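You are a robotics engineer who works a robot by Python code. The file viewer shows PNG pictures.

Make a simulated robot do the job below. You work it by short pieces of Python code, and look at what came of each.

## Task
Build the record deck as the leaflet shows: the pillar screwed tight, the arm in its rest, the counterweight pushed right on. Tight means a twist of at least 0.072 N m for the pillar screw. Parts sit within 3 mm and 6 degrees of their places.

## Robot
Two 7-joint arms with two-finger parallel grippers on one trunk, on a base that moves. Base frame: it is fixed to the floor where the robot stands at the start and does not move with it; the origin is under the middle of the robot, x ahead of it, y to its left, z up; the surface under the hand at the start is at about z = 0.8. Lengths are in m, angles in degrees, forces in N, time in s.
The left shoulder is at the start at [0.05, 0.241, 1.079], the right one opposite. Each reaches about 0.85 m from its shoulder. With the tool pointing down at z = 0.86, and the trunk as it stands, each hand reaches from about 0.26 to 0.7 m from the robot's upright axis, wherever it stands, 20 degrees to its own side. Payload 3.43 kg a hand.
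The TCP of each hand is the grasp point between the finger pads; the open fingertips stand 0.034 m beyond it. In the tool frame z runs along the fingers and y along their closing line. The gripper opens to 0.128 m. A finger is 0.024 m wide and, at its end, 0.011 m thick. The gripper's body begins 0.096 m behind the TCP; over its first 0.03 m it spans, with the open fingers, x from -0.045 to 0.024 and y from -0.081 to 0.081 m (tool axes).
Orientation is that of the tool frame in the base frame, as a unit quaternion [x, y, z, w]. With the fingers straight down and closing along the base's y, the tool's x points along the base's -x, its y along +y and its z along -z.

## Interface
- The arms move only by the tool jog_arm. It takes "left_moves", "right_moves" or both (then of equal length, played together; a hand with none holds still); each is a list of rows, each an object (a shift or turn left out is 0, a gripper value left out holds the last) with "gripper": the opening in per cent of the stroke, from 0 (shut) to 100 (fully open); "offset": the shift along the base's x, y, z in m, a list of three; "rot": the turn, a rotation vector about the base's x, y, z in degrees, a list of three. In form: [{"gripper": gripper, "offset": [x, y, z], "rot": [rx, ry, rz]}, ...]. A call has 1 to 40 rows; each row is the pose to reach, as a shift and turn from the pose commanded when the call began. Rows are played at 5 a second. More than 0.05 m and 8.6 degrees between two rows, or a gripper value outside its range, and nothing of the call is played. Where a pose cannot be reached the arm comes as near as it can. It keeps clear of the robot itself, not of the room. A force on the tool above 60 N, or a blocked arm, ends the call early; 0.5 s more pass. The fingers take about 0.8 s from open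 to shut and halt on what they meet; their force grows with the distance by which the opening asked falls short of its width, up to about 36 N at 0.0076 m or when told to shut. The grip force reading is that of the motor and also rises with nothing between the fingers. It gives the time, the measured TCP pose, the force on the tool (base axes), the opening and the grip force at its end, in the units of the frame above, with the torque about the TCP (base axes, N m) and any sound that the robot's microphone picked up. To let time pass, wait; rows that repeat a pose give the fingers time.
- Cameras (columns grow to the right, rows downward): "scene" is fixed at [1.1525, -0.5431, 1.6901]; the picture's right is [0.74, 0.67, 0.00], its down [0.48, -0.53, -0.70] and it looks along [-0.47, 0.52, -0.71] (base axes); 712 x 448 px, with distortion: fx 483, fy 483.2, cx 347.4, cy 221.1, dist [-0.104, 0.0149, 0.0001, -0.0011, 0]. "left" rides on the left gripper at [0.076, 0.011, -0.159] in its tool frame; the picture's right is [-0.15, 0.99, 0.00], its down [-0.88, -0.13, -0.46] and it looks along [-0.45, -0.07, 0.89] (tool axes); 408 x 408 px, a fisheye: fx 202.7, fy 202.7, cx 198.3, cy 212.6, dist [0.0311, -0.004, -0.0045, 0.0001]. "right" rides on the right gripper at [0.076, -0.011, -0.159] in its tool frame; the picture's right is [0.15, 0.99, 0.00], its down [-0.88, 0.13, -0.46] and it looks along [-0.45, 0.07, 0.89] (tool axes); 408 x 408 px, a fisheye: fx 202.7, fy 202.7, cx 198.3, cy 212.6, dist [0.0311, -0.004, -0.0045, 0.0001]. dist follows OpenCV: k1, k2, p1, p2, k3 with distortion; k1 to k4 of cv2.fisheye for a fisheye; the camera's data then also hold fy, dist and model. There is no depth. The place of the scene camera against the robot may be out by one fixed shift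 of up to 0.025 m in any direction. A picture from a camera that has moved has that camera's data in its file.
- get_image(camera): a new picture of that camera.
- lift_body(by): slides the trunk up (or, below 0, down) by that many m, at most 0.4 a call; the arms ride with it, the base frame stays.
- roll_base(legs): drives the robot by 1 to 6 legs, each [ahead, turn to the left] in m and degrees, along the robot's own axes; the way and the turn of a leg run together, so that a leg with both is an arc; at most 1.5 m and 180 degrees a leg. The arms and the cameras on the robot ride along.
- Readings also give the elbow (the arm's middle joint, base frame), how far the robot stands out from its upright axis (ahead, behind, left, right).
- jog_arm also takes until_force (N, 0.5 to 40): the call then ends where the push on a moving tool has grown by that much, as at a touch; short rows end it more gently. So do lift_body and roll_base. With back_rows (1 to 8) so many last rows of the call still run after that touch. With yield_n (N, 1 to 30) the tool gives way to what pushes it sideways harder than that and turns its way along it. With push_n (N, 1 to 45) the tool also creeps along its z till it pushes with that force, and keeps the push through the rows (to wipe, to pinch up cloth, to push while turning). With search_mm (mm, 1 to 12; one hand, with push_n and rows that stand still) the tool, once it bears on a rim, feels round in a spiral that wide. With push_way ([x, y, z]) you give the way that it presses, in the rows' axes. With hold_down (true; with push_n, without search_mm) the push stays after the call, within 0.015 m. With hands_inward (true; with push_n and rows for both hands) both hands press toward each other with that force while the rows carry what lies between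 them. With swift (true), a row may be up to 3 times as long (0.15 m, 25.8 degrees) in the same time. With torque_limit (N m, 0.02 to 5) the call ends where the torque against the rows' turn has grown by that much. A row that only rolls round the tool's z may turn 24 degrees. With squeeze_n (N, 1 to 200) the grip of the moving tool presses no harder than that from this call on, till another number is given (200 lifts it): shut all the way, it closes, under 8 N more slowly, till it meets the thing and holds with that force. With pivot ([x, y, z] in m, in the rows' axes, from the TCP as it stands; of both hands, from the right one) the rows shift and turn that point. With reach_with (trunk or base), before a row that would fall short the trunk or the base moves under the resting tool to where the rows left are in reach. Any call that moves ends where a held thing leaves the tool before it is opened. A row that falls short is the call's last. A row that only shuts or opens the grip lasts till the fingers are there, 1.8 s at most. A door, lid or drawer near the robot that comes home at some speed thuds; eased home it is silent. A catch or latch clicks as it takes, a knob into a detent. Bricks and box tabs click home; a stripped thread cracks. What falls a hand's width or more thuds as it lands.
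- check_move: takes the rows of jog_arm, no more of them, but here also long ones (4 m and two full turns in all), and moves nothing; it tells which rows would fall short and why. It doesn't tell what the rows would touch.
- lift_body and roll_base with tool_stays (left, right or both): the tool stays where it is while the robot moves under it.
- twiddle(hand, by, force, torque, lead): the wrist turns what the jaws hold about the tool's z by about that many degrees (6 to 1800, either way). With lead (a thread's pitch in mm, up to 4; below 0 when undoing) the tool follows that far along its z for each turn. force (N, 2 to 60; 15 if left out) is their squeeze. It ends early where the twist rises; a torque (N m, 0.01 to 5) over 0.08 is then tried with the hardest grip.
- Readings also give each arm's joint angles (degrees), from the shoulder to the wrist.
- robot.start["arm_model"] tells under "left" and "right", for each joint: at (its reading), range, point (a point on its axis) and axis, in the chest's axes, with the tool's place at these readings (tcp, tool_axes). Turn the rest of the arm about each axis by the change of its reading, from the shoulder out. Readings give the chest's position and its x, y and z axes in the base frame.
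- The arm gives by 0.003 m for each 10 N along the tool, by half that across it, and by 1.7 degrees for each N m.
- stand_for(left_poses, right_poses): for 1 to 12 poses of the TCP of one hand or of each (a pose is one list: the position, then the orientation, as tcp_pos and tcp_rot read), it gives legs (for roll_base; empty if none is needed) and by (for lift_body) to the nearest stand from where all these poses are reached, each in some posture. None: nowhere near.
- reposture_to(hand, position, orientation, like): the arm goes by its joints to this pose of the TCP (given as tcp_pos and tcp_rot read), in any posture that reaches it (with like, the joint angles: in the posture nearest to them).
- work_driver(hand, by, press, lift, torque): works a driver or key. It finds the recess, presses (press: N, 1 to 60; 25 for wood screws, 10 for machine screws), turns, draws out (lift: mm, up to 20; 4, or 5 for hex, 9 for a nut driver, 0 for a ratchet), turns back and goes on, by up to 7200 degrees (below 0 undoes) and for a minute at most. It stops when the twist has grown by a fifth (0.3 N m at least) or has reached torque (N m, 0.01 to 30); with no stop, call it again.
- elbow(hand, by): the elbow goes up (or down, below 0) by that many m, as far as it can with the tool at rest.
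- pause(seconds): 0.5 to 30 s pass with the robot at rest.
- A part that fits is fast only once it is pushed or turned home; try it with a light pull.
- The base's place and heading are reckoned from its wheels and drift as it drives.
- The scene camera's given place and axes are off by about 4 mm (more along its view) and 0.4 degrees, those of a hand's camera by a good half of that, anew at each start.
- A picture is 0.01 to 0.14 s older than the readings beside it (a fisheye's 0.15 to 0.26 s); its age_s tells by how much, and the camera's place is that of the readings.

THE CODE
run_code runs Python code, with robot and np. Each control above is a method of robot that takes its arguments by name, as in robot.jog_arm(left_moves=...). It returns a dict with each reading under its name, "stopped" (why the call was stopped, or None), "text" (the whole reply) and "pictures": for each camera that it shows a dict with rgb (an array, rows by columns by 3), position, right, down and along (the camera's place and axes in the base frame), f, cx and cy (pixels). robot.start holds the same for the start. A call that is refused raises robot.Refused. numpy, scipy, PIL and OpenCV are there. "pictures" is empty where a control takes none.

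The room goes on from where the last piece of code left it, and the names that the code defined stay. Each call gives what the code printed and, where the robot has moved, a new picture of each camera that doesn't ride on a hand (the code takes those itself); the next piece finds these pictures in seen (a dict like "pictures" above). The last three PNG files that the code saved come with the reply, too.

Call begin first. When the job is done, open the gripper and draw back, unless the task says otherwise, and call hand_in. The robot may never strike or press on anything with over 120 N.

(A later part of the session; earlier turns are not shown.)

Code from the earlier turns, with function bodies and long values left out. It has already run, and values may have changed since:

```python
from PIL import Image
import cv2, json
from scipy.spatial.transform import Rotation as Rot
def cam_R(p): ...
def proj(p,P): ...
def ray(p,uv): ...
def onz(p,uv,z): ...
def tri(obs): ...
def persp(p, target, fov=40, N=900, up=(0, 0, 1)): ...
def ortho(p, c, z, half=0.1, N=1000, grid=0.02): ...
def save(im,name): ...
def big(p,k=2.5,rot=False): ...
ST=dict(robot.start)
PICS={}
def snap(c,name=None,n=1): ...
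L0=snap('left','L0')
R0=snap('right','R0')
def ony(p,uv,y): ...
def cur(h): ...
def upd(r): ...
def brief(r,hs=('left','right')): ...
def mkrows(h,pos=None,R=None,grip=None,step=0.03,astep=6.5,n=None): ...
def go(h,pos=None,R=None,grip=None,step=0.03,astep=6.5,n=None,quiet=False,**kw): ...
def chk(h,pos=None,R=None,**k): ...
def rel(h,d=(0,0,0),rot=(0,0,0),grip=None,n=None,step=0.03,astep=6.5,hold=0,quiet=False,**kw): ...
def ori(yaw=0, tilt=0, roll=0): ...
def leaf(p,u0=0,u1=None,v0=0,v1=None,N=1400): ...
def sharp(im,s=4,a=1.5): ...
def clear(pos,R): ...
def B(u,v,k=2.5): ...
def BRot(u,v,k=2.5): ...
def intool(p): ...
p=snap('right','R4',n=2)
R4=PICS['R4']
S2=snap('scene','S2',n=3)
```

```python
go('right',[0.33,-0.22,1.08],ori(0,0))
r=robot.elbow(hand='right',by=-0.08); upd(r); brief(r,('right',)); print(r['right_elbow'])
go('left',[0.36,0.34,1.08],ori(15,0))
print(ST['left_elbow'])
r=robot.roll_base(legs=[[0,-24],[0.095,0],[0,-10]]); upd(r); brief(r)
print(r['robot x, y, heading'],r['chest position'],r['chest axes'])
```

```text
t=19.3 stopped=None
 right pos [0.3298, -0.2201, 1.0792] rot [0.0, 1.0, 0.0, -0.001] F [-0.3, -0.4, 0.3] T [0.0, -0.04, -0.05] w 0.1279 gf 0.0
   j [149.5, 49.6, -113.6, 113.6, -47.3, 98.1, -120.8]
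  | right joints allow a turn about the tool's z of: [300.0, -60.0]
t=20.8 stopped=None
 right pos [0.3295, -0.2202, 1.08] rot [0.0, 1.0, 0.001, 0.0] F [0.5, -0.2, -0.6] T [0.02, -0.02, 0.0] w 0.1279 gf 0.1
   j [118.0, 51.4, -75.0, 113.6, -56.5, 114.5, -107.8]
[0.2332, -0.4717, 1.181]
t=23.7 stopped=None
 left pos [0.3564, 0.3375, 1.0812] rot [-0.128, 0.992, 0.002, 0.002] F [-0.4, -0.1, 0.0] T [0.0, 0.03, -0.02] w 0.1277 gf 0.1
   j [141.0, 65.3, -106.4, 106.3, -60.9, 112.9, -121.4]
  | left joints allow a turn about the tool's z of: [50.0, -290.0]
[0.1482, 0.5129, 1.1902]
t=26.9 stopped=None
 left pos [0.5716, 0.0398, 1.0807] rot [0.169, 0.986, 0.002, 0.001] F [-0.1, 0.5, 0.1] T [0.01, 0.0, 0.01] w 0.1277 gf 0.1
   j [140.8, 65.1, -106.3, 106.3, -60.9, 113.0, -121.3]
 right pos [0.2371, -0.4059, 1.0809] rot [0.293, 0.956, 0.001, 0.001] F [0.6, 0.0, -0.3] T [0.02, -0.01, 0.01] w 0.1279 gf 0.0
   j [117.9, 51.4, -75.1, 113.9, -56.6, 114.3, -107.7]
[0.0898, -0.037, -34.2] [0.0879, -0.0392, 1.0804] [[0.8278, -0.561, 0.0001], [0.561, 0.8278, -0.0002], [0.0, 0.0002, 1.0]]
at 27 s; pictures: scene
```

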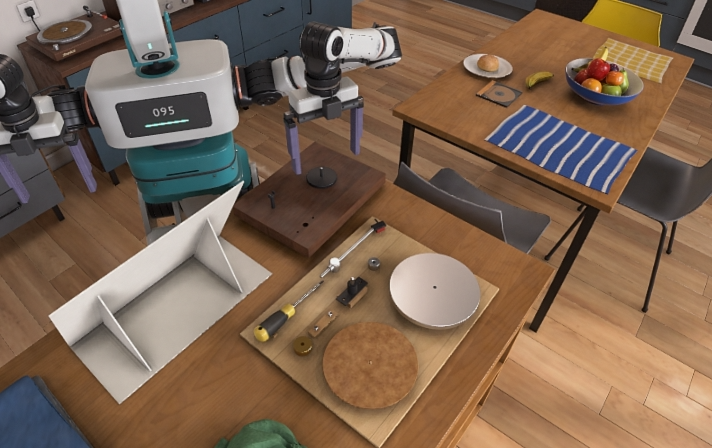

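```python
CMD={h:list(cur(h)) for h in ('left','right')}
LOG=[]
def sync(h): CMD[h]=list(cur(h))
def mv(h,pos=None,R=None,grip=None,step=0.03,astep=6.5,n=None,hold=0,quiet=False,check=True,**kw):
    p0,R0_=CMD[h]
    pos=p0 if pos is None else np.array(pos,float); R=R0_ if R is None else R
    dp=pos-p0; rv=(R*R0_.inv()).as_rotvec(degrees=True)
    if n is None: n=int(max(1,np.ceil(np.linalg.norm(dp)/step),np.ceil(np.linalg.norm(rv)/astep)))
    rows=[]
    for i in list(range(1,n+1))+[n]*hold:
        d={'offset':(dp*i/n).tolist(),'rot':(rv*i/n).tolist()}
        if grip is not None: d['gripper']=grip
        rows.append(d)
    assert len(rows)<=40,len(rows)
    if check and (np.linalg.norm(dp)>0.02 or np.linalg.norm(rv)>5):
        t=robot.check_move(**{h+'_moves':rows})['text']
        if 'every row is in reach' not in t: raise Exception(t)
    r=robot.jog_arm(**{h+'_moves':rows},**kw); upd(r)
    odd=r['stopped'] or 'out of reach' in r['text'] or any(k in kw for k in('push_n','yield_n','search_mm'))
    if odd: sync(h)
    else: CMD[h]=[pos,R]
    m,Rm=cur(h); e=(m-CMD[h][0])*1000; er=(Rm*CMD[h][1].inv()).as_rotvec(degrees=True)
    if not odd: LOG.append((h,e,er))
    if not quiet or odd: brief(r,(h,)); print('   err mm',e.round(1),'deg',er.round(2),'elbow',r[h+'_elbow'])
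    return r
def dm(h,d,**k): return mv(h,CMD[h][0]+np.array(d,float),**k)
def look(h,name=None,n=3):
    robot.pause(seconds=0.5)
    p=snap(h,name,n); p['cmd']=CMD[h][0].copy(); p['cmdR']=CMD[h][1]; return p
views=[('A1',[0.58,0.02,0.94],ori(-34,0)),('A2',[0.56,0.04,0.94],ori(10,0)),('A3',[0.66,-0.01,0.93],ori(-34,25)),('A4',[0.77,-0.08,0.92],ori(-34,10)),('A5',[0.76,-0.05,0.92],ori(10,5))]
for nme,pos,R in views:
    mv('left',pos,R); p=look('left',nme); print(intool(p), (p['cmdR'].inv().apply(p['position']-p['cmd'])))
save(big(PICS['A1'],rot=True),'a');save(big(PICS['A3'],rot=True),'b');save(big(PICS['A4'],rot=True),'c')
```

```text
t=28.3 stopped=None
 left pos [0.5777, 0.0196, 0.9405] rot [0.295, 0.955, 0.002, 0.0] F [0.0, 0.1, 0.1] T [0.02, 0.01, 0.02] w 0.1277 gf 0.1
   j [126.4, 69.9, -112.9, 118.1, -74.1, 94.9, -133.8]
  | left joints allow a turn about the tool's z of: [40.0, -310.0]
   err mm [-2.3 -0.4  0.5] deg [ 0.22 -0.07 -0.33] elbow [0.5119, 0.306, 1.1459]
(array([ 0.0744,  0.0119, -0.1588]), array([-20.0041, -23.195 ,  96.2209])) [ 0.0758  0.0101 -0.1594]
t=30.6 stopped=None
 left pos [0.5604, 0.0414, 0.9382] rot [-0.089, 0.996, 0.0, 0.002] F [-0.7, 0.1, -0.2] T [0.01, 0.02, 0.0] w 0.1277 gf 0.0
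   j [129.7, 75.2, -114.0, 123.5, -74.2, 96.9, -88.6]
  | left joints allow a turn about the tool's z of: [80.0, -260.0]
   err mm [ 0.4  1.4 -1.8] deg [ 0.02 -0.23  0.21] elbow [0.4957, 0.3329, 1.1345]
(array([ 0.0755,  0.0088, -0.1602]), array([-20.1285, -23.2204,  96.5479])) [ 0.0755  0.0099 -0.1581]
t=33.1 stopped=None
 left pos [0.6607, -0.0086, 0.9295] rot [0.289, 0.933, -0.062, 0.208] F [-0.3, 0.3, 0.5] T [0.0, 0.01, 0.02] w 0.1277 gf 0.0
   j [124.2, 76.7, -114.8, 121.8, -96.9, 75.6, -134.7]
  | left joints allow a turn about the tool's z of: [30.0, -300.0]
   err mm [ 0.7  1.4 -0.5] deg [ 0.18 -0.19 -0.36] elbow [0.495, 0.3334, 1.1216]
(array([ 0.0763,  0.0106, -0.1583]), array([-20.1818, -23.0725,  96.3156])) [ 0.0768  0.0125 -0.1578]
t=35.7 stopped=None
 left pos [0.7706, -0.0779, 0.9184] rot [0.291, 0.952, -0.026, 0.085] F [0.7, 0.3, 0.7] T [0.01, 0.02, 0.04] w 0.1277 gf 0.1
   j [112.7, 46.3, -114.0, 73.4, -77.3, 78.4, -155.9]
  | left joints allow a turn about the tool's z of: [10.0, -330.0]
   err mm [ 0.6  2.1 -1.6] deg [-0.12 -0.17  0.01] elbow [0.559, 0.1874, 1.1583]
(array([ 0.0758,  0.0107, -0.1598]), array([-19.9016, -23.2555,  96.2761])) [ 0.0774  0.0127 -0.158 ]
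t=38.1 stopped=None
 left pos [0.7607, -0.0491, 0.9179] rot [-0.088, 0.995, 0.006, 0.044] F [0.4, 1.0, -0.4] T [0.01, 0.03, 0.01] w 0.1277 gf 0.0
   j [114.3, 45.6, -117.4, 72.5, -75.9, 84.5, -113.2]
  | left joints allow a turn about the tool's z of: [60.0, -290.0]
   err mm [ 0.7  0.9 -2.1] deg [ 0.25 -0.04  0.12] elbow [0.5565, 0.1865, 1.1673]
(array([ 0.0756,  0.013 , -0.1603]), array([-19.9528, -23.4503,  96.5057])) [ 0.0752  0.0129 -0.1581]
at 39 s; pictures: scene, a.png, b.png, c.png
```

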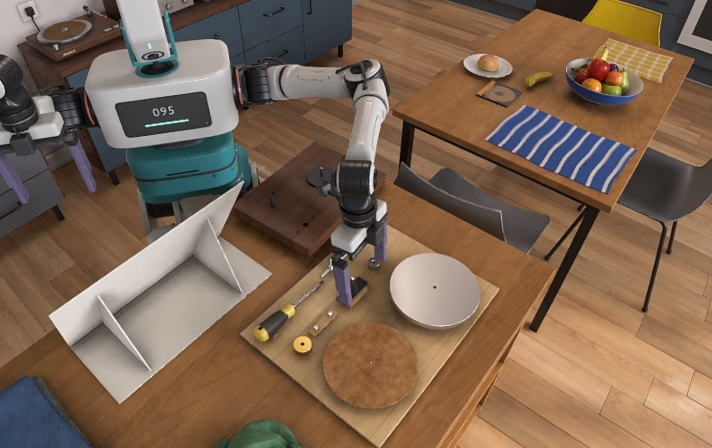

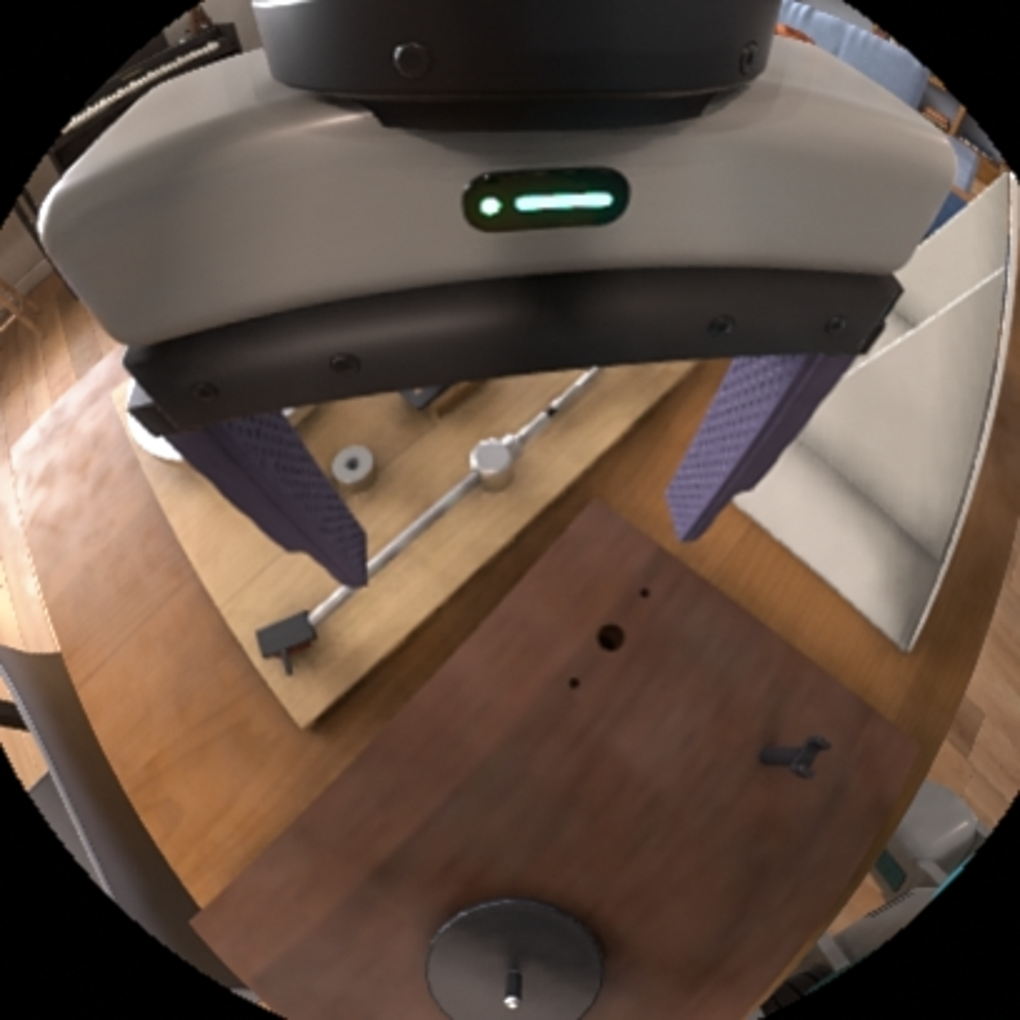

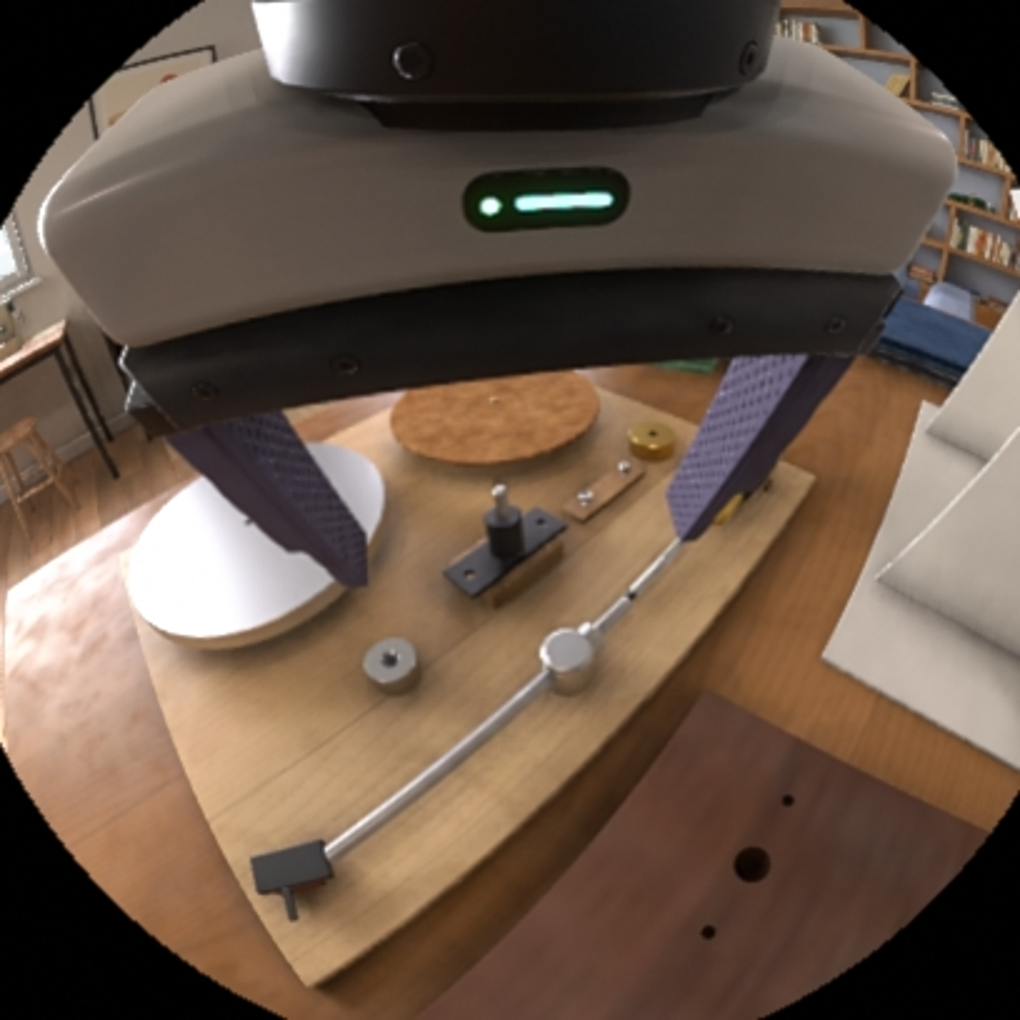

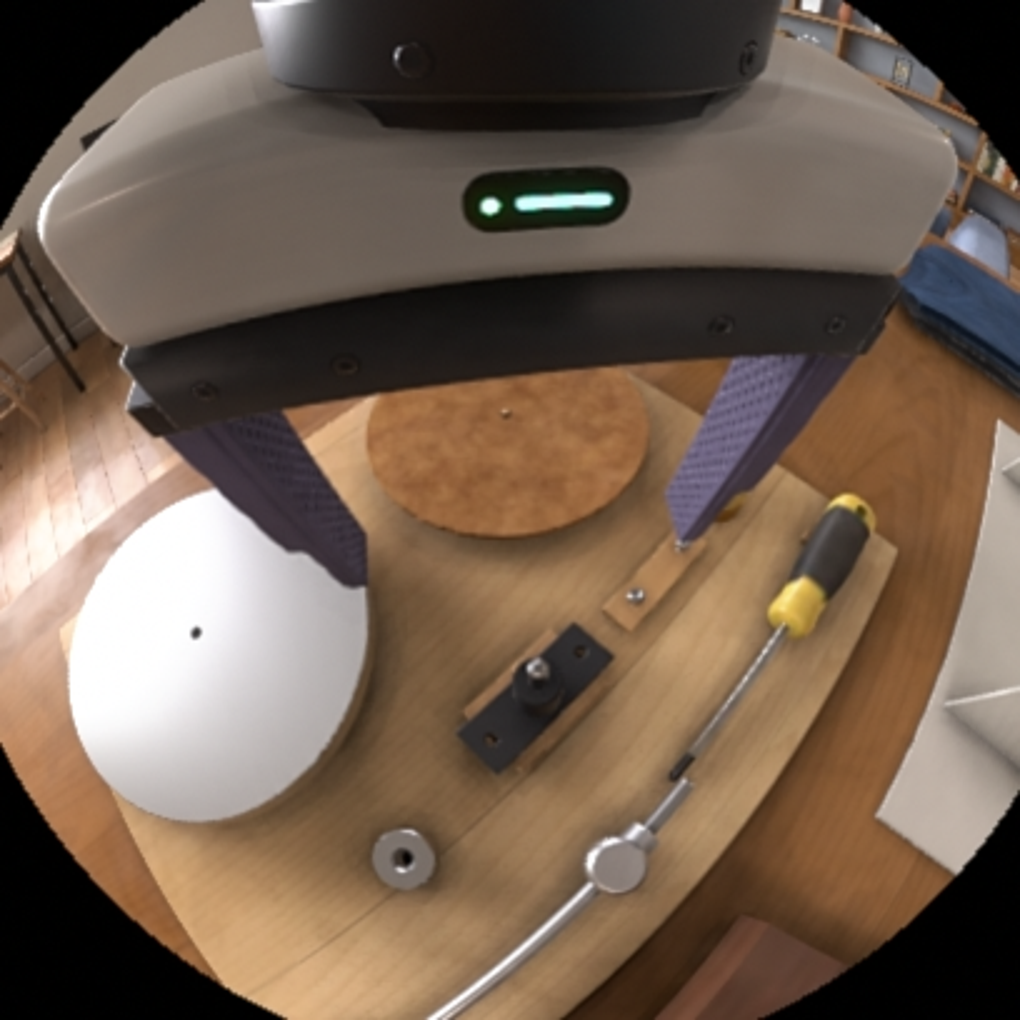

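```python
views=[('A6',[0.78,-0.16,0.90],ori(-20,12)),('A7',[0.74,-0.10,0.90],ori(60,0)),('A8',[0.62,0.02,0.93],ori(70,0)),('A9',[0.54,0.05,0.93],ori(110,0))]
for nme,pos,R in views:
    try:
        mv('left',pos,R,quiet=True); p=look('left',nme); print(nme,ST['left_joint angles'],ST['left_elbow'])
    except Exception as e: print(nme,e)
def mosaic(ims,cols):
    ims=[Image.fromarray(i) if isinstance(i,np.ndarray) else i for i in ims]
    w,h=ims[0].size; rows=(len(ims)+cols-1)//cols
    M=Image.new('RGB',(w*cols,h*rows))
    for i,im in enumerate(ims): M.paste(im,((i%cols)*w,(i//cols)*h))
    return M
save(mosaic([big(PICS[k],rot=True).crop((0,340,1020,1020)) for k in ['A2','A5']],1),'a')
save(mosaic([big(PICS[k],rot=True).crop((0,340,1020,1020)) for k in ['A6','A7'] if k in PICS],1),'b')
save(mosaic([big(PICS[k],rot=True).crop((0,340,1020,1020)) for k in ['A8','A9'] if k in PICS],1),'c')
```

```text
A6 [106.5, 31.5, -113.8, 60.3, -78.1, 75.2, -139.5] [0.5665, 0.1041, 1.1549]
A7 [111.5, 37.7, -119.6, 66.5, -68.1, 82.7, -62.7] [0.5634, 0.1415, 1.164]
A8 [131.1, 67.4, -123.7, 110.0, -74.5, 89.3, -37.7] [0.5104, 0.302, 1.1595]
A9 [136.7, 78.3, -121.7, 128.7, -74.5, 95.5, 12.8] [0.4838, 0.3447, 1.1327]
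at 49 s; pictures: scene, a.png, b.png, c.png
```

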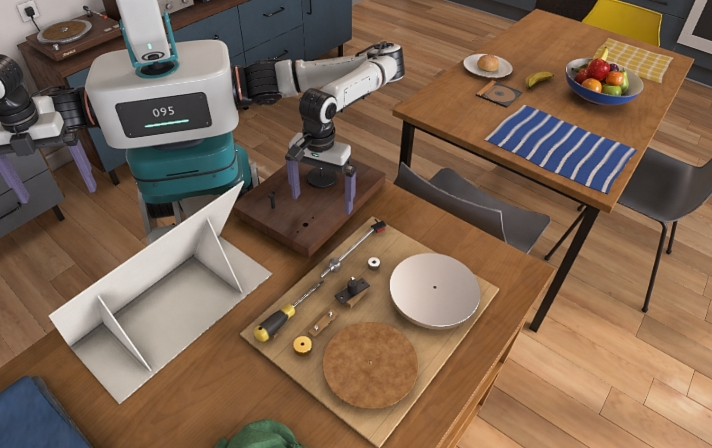

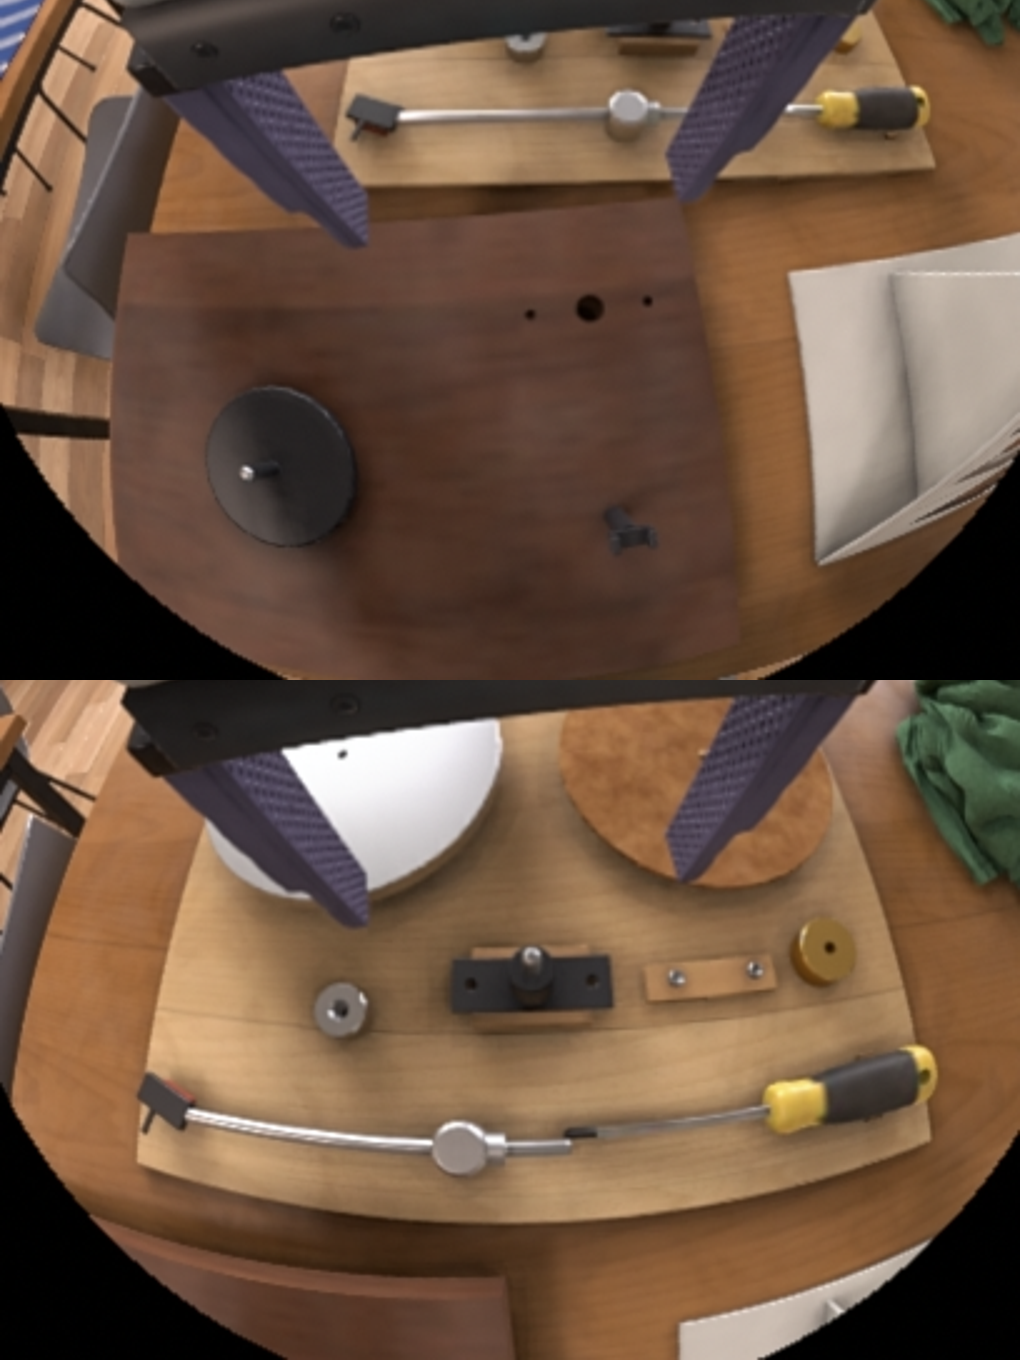

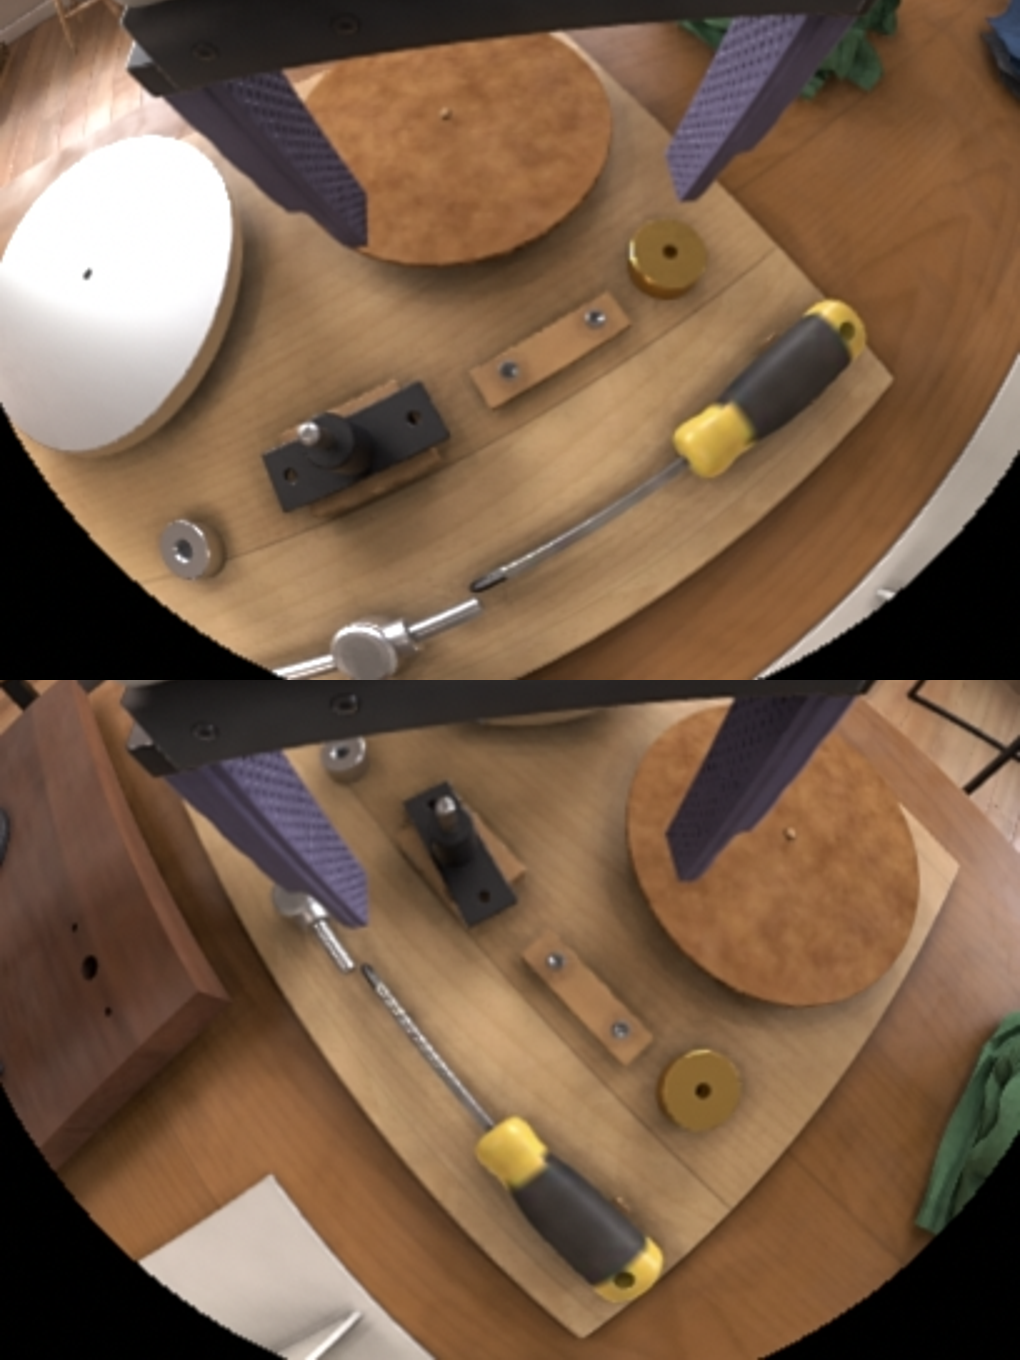

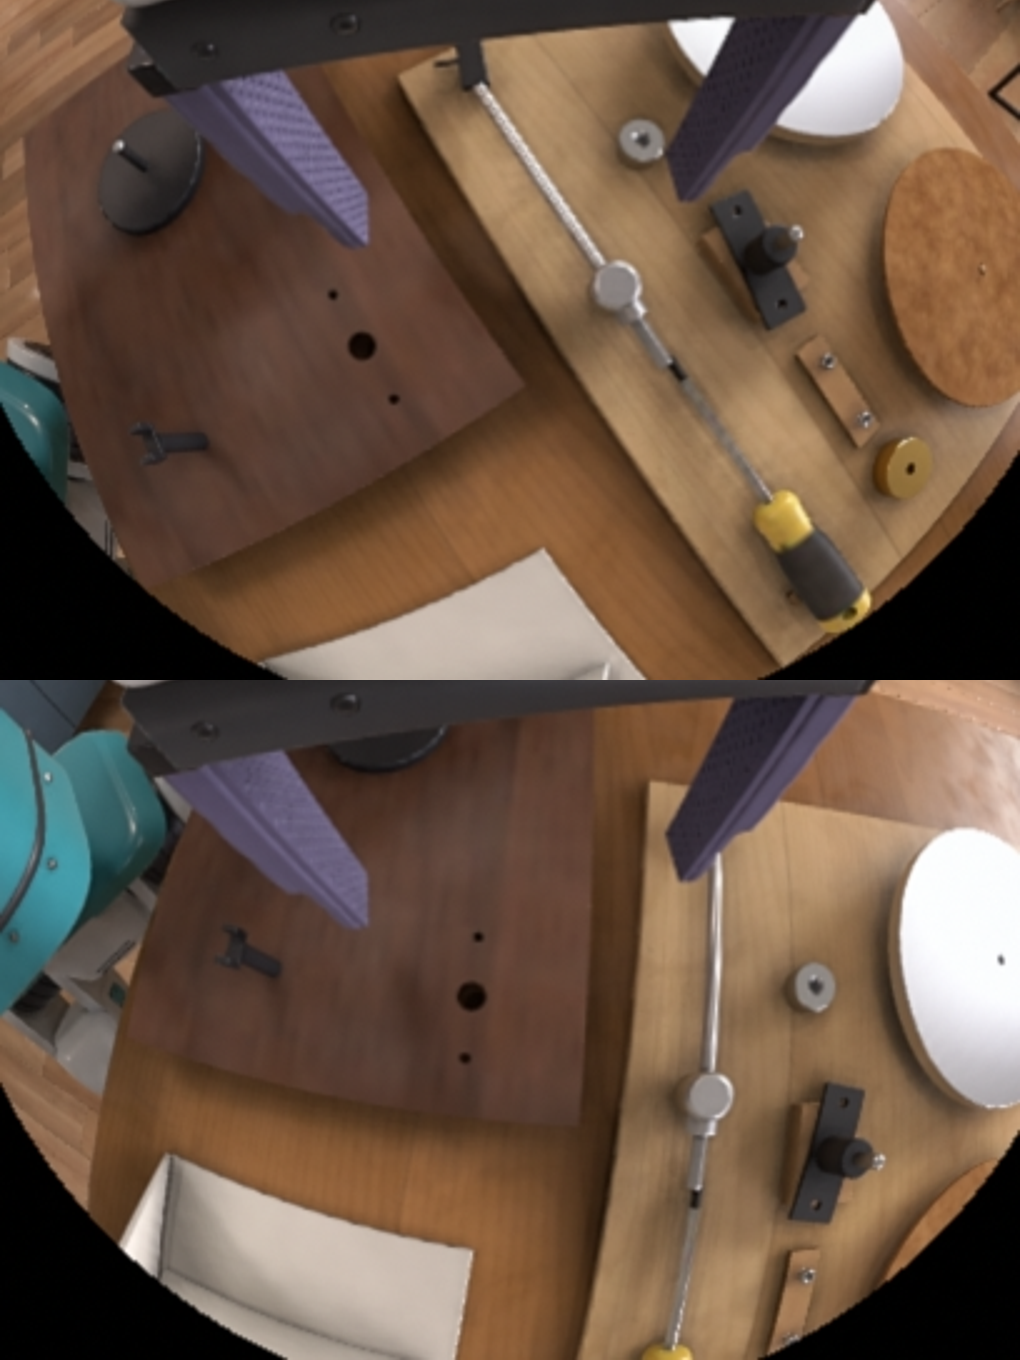

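```python
from scipy.optimize import least_squares
OBS={
'A1':dict(hole=(610,637),hR=(644,593),hL=(574,683),spindle=(512,1001),weight=(352,464),hub=(492,458),trayNL=(306,726),plFR=(594,497)),
'A2':dict(hole=(590,648),hR=(647,640.5),hL=(530,654),spindle=(247,812),hub=(627,447),stand=(790,612),trayNR=(934,507)),
'A3':dict(hole=(752,864),hR=(788,800),hL=(708,932),weight=(390,660),hub=(567,651),pin=(500,491),fL=(469,574),fR=(541,521),s1=(585,497),s2=(625,467),puck=(653,433),trayNL=(311,987),trayNR=(815,476),stand=(823,657),plFR=(705,690),mat=(493,400)),
'A4':dict(weight=(403,859),hub=(616,864),pin=(538,669),fL=(491,739),fR=(581,652),s1=(635,596),platter=(196,633),mat=(505,413),trayNR=(897,547),stand=(877,816),plFR=(741,915)),
'A5':dict(weight=(339,670),hub=(458,808),fL=(471,644),fR=(591,640),s1=(676,638),s2=(755,630),puck=(829,607),platter=(342,414),trayNL=(137,823),trayNR=(931,800),stand=(679,983),plFR=(503,938)),
'A6':dict(weight=(184,889),hub=(359,990),pin=(308,773),fL=(290,815),fR=(413,758),s1=(509,710),s2=(595,658),puck=(669,591),platter=(87,614),mat=(446,454),trayNR=(892,718)),
'A7':dict(weight=(343,411),fR=(484,556),s1=(555,621),s2=(620,690),puck=(703,751),mat=(790,494),hole=(90,627),hR=(108,671),hL=(74,587),trayNR=(583,997),stand=(272,835),plFR=(196,652)),
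'A8':dict(hole=(362,686),hL=(333,635),hR=(394,739),weight=(642,480),hub=(617,624),pin=(795,573),fL=(738,550),fR=(782,643),s1=(828,700),s2=(865,759),puck=(910,808),spindle=(119,487),plFR=(524,724),stand=(544,889),trayNL=(398,416),mat=(982,610)),
'A9':dict(hole=(471,656),hL=(478,597),hR=(465,718),weight=(815,646),hub=(711,755),pin=(879,821),fL=(845,762),fR=(816,865),s1=(807,936),platter=(1001,620),trayNL=(649,441),plFR=(578,785),stand=(473,910))}
OBS={v:{k:BRot(*uv) for k,uv in o.items()} for v,o in OBS.items()}
LK=[k for k in PICS if k[0] in 'LA']
G_t=np.mean([intool(PICS[k])[0] for k in LK],0); G_R=Rot.from_rotvec(np.mean([intool(PICS[k])[1] for k in LK],0),degrees=True)
print('given mount',G_t,G_R.as_matrix().T)
def toolpose(p,src):
    if src=='cmd': return p['cmd'],p['cmdR']
    if src=='tcp': return p['tcp'],Rot.from_quat(p['rot'])
    R=Rot.from_matrix(cam_R(p))*G_R.inv(); return p['position']-R.apply(G_t),R
def withpose(p,t,R,Mt,MR):
    q=dict(p); M=(R*MR).as_matrix(); q['position']=t+R.apply(Mt); q['right'],q['down'],q['along']=M[:,0],M[:,1],M[:,2]; q['T']=t; q['TR']=R; return q
def BA(OBS,src,free=None):
    V=list(OBS); names=sorted({k for o in OBS.values() for k in o})
    X0=np.array([tri([(PICS[v],OBS[v][k]) for v in V if k in OBS[v]])[0] for k in names])
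    def cams(x):
        Mt=G_t+x[:3]*1e-3; MR=Rot.from_rotvec(x[3:6],degrees=True)*G_R; out={}
        for i,v in enumerate(V):
            t,R=toolpose(PICS[v],src)
            if free: e=x[6+3*len(names)+6*i:][:6]; t=t+e[:3]*1e-3; R=Rot.from_rotvec(e[3:],degrees=True)*R
            out[v]=withpose(PICS[v],t,R,Mt,MR)
        return out,Mt,MR
    def f(x):
        C,_,_=cams(x); X=X0+x[6:6+3*len(names)].reshape(-1,3)*1e-3; r=[]
        for v in V:
            ks=list(OBS[v]); r.append(((proj(C[v],X[[names.index(k) for k in ks]])-np.array([OBS[v][k] for k in ks]))/0.35).ravel())
        r.append(x[:3]/2); r.append(x[3:6]/0.25)
        if free: r.append((x[6+3*len(names):].reshape(-1,6)/np.array([free[0]]*3+[free[1]]*3)).ravel())
        return np.concatenate(r)
    s=least_squares(f,np.zeros(6+3*len(names)+(6*len(V) if free else 0)),loss='soft_l1')
    C,Mt,MR=cams(s.x); X=dict(zip(names,X0+s.x[6:6+3*len(names)].reshape(-1,3)*1e-3))
    n=2*sum(len(o) for o in OBS.values())
    print(src,free,'rms px',np.sqrt(np.mean(s.fun[:n]**2))*0.35,'mount',s.x[:6])
    return C,X,Mt,MR,s
for src in ('cmd','tcp','cam'): BA(OBS,src)
for src in ('cmd','tcp','cam'):
    C,X,Mt,MR,s=BA(OBS,src,(1.0,0.15)); print(s.x[-54:].reshape(-1,6).round(2))
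for k,v in X.items(): print(k,v)
```

```text
given mount [ 0.0761  0.0115 -0.1596] [[-0.147   0.9891 -0.0001]
 [-0.8806 -0.131  -0.4555]
 [-0.4505 -0.0668  0.8903]]
cmd None rms px 1.0838332888769262 mount [-0.6886 -1.3312  0.3435 -0.0284 -0.0764 -0.0975]
tcp None rms px 1.1274476880944728 mount [-1.9567 -1.1175 -1.4949 -0.1519 -0.0883 -0.0061]
cam None rms px 1.0512392343217145 mount [-1.7676 -0.9982  0.6306 -0.1145  0.0691 -0.1775]
cmd (1.0, 0.15) rms px 0.9915370007266721 mount [-1.0763 -1.8087  0.4627 -0.0756 -0.0181  0.0247]
[[-0.91 -1.6   1.46  0.03  0.02 -0.01]
 [ 0.32  0.76  0.29 -0.04 -0.08  0.04]
 [ 0.73  0.32  0.22  0.11 -0.07 -0.13]
 [ 0.03  0.11 -0.12 -0.03 -0.02 -0.01]
 [-0.72  0.26 -0.33  0.07  0.    0.05]
 [-0.06 -0.66 -0.82 -0.09 -0.03  0.18]
 [-0.06  0.    0.09 -0.04  0.04  0.06]
 [ 0.35  0.15 -1.15 -0.06  0.05 -0.04]
 [ 0.12 -0.04  0.47  0.   -0.03 -0.08]]
tcp (1.0, 0.15) rms px 1.0061548501829072 mount [-1.5147 -0.9486 -0.4592 -0.0985 -0.1101 -0.0019]
[[ 0.83 -0.09 -0.17  0.05 -0.01  0.17]
 [-0.26  0.13  0.64 -0.03 -0.01 -0.07]
 [ 0.12  0.06 -1.01  0.03 -0.03  0.2 ]
 [-0.28 -0.57 -0.22  0.01  0.01 -0.02]
 [-0.46 -0.27  0.08 -0.06  0.02 -0.02]
 [-0.12  0.41  0.95 -0.04 -0.03  0.24]
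 [ 0.94 -0.14 -0.44 -0.1  -0.05 -0.09]
 [-0.05  0.13 -0.2   0.08  0.14 -0.07]
 [-0.36  0.3   0.41  0.06 -0.03 -0.11]]
cam (1.0, 0.15) rms px 0.995769214332931 mount [-1.3083 -0.8111  0.3323 -0.1127 -0.0471 -0.0881]
[[ 0.03 -0.57  0.41  0.04  0.    0.03]
 [-0.29  1.75  0.12 -0.02 -0.02 -0.04]
 [ 0.06 -0.21  0.4  -0.02 -0.    0.02]
 [ 0.07  0.25 -0.26  0.06 -0.05 -0.1 ]
 [-0.99 -0.73 -0.6  -0.04  0.04  0.09]
 [ 0.35 -0.08  0.1  -0.01 -0.08  0.1 ]
 [-0.31 -0.05 -0.49 -0.08  0.04 -0.01]
 [ 1.4   0.38  0.    0.01 -0.01 -0.01]
 [-0.02 -0.04  0.24  0.03  0.   -0.04]]
fL [ 0.7331 -0.0223  0.8255]
fR [ 0.7356 -0.0822  0.8231]
hL [0.5233 0.0363 0.8433]
hR [ 0.5307 -0.0232  0.8435]
hole [0.527  0.0065 0.8431]
hub [ 0.654  -0.0223  0.8296]
mat [ 0.881  -0.1605  0.8276]
pin [ 0.7343 -0.0521  0.8683]
plFR [ 0.5889 -0.0447  0.8394]
platter [0.8671 0.0687 0.8398]
puck [ 0.7508 -0.221   0.8207]
s1 [ 0.739  -0.1274  0.8172]
s2 [ 0.7412 -0.1727  0.8175]
spindle [0.434  0.158  0.8798]
stand [ 0.5528 -0.1309  0.8002]
trayNL [0.6045 0.1681 0.8081]
trayNR [ 0.6283 -0.2887  0.804 ]
weight [0.7159 0.0445 0.8217]
at 49 s; pictures: none, as the robot has not moved
```

```python
for v in OBS:
    print(v,{k:tuple((proj(C[v],X[k])-np.array(OBS[v][k])).round(1)) for k in OBS[v] if np.linalg.norm(proj(C[v],X[k])-np.array(OBS[v][k]))>0.7})
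def patch(p,c,half=0.012,N=130):
    s=(np.arange(N)-(N-1)/2)*2*half/N
    U,V=np.meshgrid(s,s)
    P=np.stack([c[0]-V,c[1]-U,np.full_like(U,c[2])],-1)
    m=proj(p,P).astype(np.float32)
    return cv2.remap(p['rgb'],m[...,0],m[...,1],cv2.INTER_CUBIC)
def cross(im,col=(0,255,255)):
    im=im.copy(); n=im.shape[0]//2; m=im.shape[1]//2
    im[n,:12]=col; im[n,-12:]=col; im[:12,m]=col; im[-12:,m]=col; im[n,m]=col; im[n-1:n+1,m-1:m+1]=col
    return im
ks=['hole','hL','hR','fL','fR','s1','s2','weight','puck','platter']
save(mosaic([cross(patch(C[v],X[k])) if k in OBS[v] else np.zeros((130,130,3),np.uint8) for k in ks for v in OBS],9),'a')
```

```text
A1 {}
A2 {}
A3 {'fR': (np.float64(-0.2), np.float64(-1.1))}
A4 {'stand': (np.float64(0.3), np.float64(0.7)), 'plFR': (np.float64(-9.5), np.float64(-1.9))}
A5 {'fR': (np.float64(-0.1), np.float64(-1.1)), 'plFR': (np.float64(0.1), np.float64(-5.9))}
A6 {'hub': (np.float64(-0.9), np.float64(-0.5))}
A7 {'weight': (np.float64(1.2), np.float64(-0.2)), 'fR': (np.float64(-3.2), np.float64(1.7)), 'plFR': (np.float64(-2.9), np.float64(0.1))}
A8 {'fL': (np.float64(3.5), np.float64(-1.9)), 'fR': (np.float64(-2.4), np.float64(1.3)), 's1': (np.float64(0.6), np.float64(-0.6)), 'plFR': (np.float64(-1.0), np.float64(-0.3))}
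A9 {'fL': (np.float64(3.6), np.float64(-0.1)), 'fR': (np.float64(-2.8), np.float64(-0.2))}
at 49 s; pictures: a.png
```

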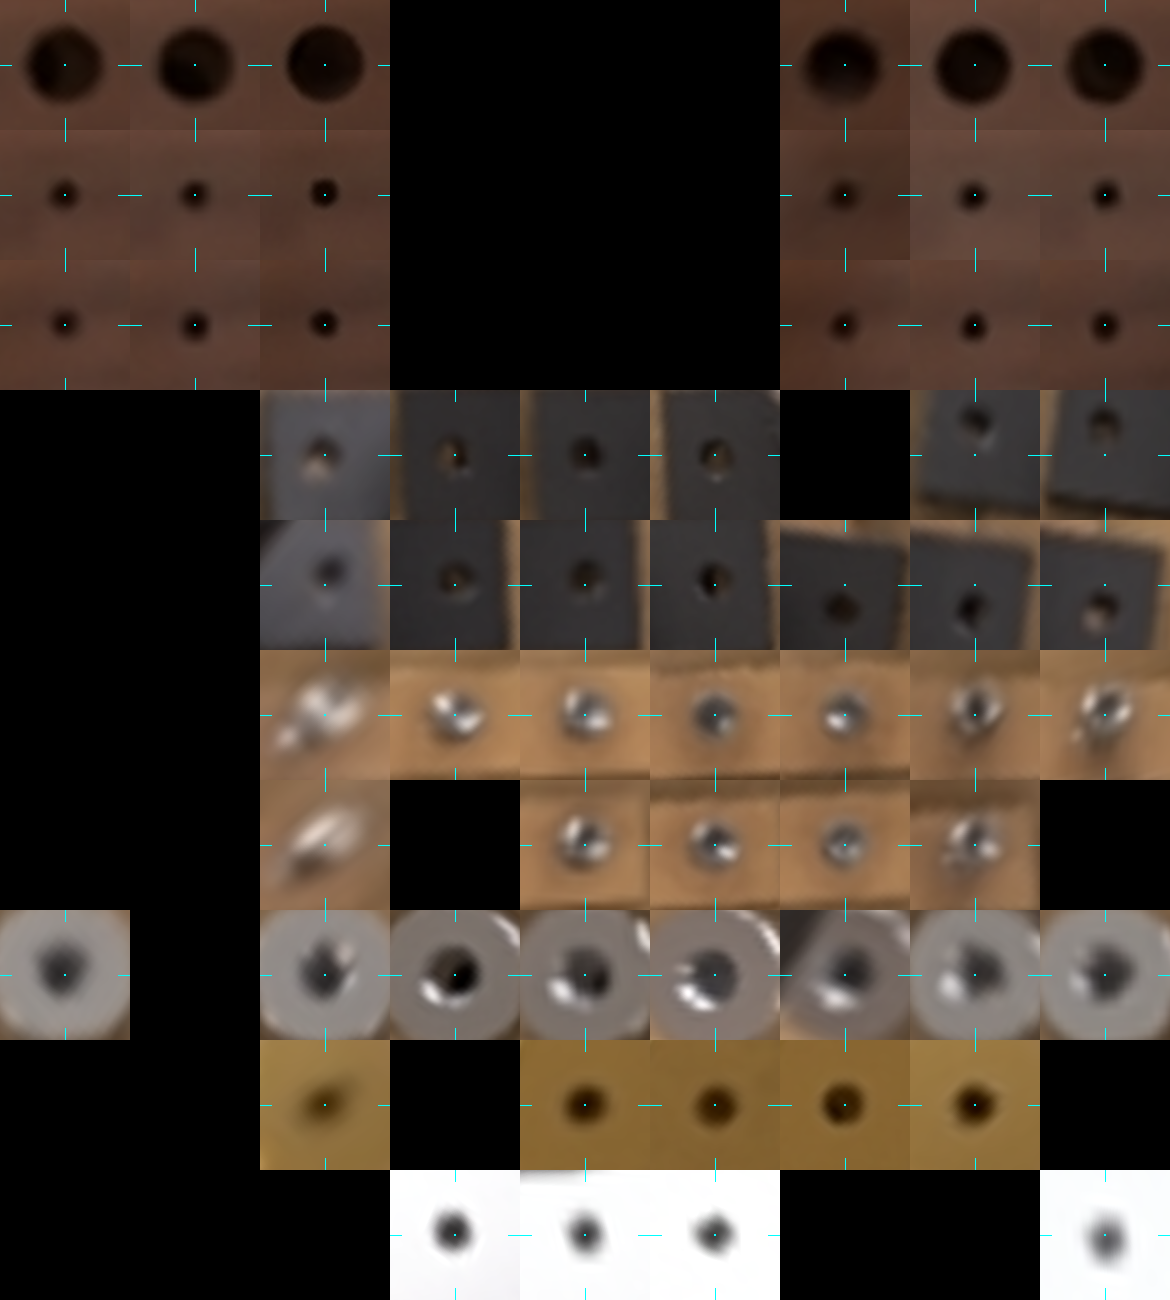

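```python
for v in OBS:
    OBS[v].pop('plFR',None)
for v in ('A7','A8','A9'):
    for k in ('fL','fR','pin'):
        if k in OBS[v]: OBS[v][k+'2']=OBS[v].pop(k)
for src in ('cmd','tcp','cam'): BA(OBS,src)
for src in ('cmd','tcp','cam'):
    C,X,Mt,MR,s=BA(OBS,src,(1.0,0.15)); print(s.x[-54:].reshape(-1,6).std(0).round(2))
for k,v in X.items(): print(k,v)
# compare three pose sources against BA result
for v in OBS:
    print(v,[((toolpose(PICS[v],src)[0]-C[v]['T'])*1000).round(1) for src in ('cmd','tcp','cam')])
save(mosaic([ortho(C[v],[0.735,-0.052],0.825,0.06,600) for v in ('A5','A7','A8','A9')],2),'a')
```

```text
cmd None rms px 0.5547273022426504 mount [-0.6102 -1.2904  0.6504 -0.0266 -0.1183 -0.1397]
tcp None rms px 0.39060820360425624 mount [-2.425  -1.2309 -1.7414 -0.1745 -0.0356 -0.0276]
cam None rms px 0.5130289882581278 mount [-1.6604 -0.6444  0.7202 -0.0613  0.0122 -0.1978]
cmd (1.0, 0.15) rms px 0.23102617381767945 mount [-1.3529 -1.8258  0.4869 -0.089  -0.0136  0.0274]
[0.47 0.59 0.91 0.08 0.05 0.08]
tcp (1.0, 0.15) rms px 0.2266988949674187 mount [-1.9034 -1.0498 -0.5393 -0.1221 -0.0852  0.0117]
[0.39 0.35 0.47 0.05 0.05 0.12]
cam (1.0, 0.15) rms px 0.22222353579073925 mount [-1.6175 -0.8459  0.3093 -0.123  -0.0306 -0.0827]
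[0.6  0.68 0.51 0.03 0.05 0.05]
fL [ 0.7334 -0.0225  0.8245]
fL2 [ 0.7422 -0.0221  0.8214]
fR [ 0.736  -0.0821  0.8255]
fR2 [ 0.7309 -0.0813  0.8236]
hL [0.5235 0.0362 0.8442]
hR [ 0.5308 -0.0231  0.8443]
hole [0.5272 0.0065 0.844 ]
hub [ 0.6543 -0.0223  0.8296]
mat [ 0.8806 -0.1603  0.8281]
pin [ 0.7346 -0.0524  0.8683]
pin2 [ 0.7332 -0.0513  0.8703]
platter [0.8676 0.0686 0.8394]
puck [ 0.7507 -0.2206  0.8212]
s1 [ 0.739  -0.1272  0.8177]
s2 [ 0.7412 -0.1724  0.818 ]
spindle [0.4343 0.1577 0.8805]
stand [ 0.5529 -0.1308  0.8003]
trayNL [0.6047 0.1682 0.8079]
trayNR [ 0.6284 -0.2883  0.8043]
weight [0.7162 0.0444 0.8216]
A1 [array([ 0.6,  1.5, -0.3]), array([-1.7,  1.1,  0.2]), array([-0. ,  0.6, -0.7])]
A2 [array([-1.3, -0.6,  0.9]), array([-0.9,  0.8, -0.9]), array([ 0.3, -1.7, -0.2])]
A3 [array([-0.8, -0.7,  1.2]), array([-0.1,  0.7,  0.7]), array([ 0.1,  0.2, -0.6])]
A4 [array([-0.3, -1.3,  2.1]), array([0.3, 0.8, 0.5]), array([-0.2, -0.1,  0.6])]
A5 [array([-0.2, -0.9,  2.1]), array([0.5, 0. , 0. ]), array([0.9, 0.9, 0.9])]
A6 [array([-0.7, -0.7,  2.8]), array([ 0.2, -0.9, -1. ]), array([-0.4,  0. ,  0.3])]
A7 [array([-1.8, -1.5,  1.1]), array([-0.8, -0.9, -0.2]), array([ 0.6, -0. ,  0.2])]
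A8 [array([-2.7, -1.6,  2.9]), array([-0.7, -0.6, -0.1]), array([-1.3, -0.5, -0.2])]
A9 [array([-2.7, -1.9,  1.4]), array([ 0. , -0.8, -0.2]), array([-0.1,  0. , -0.3])]
at 49 s; pictures: a.png
```

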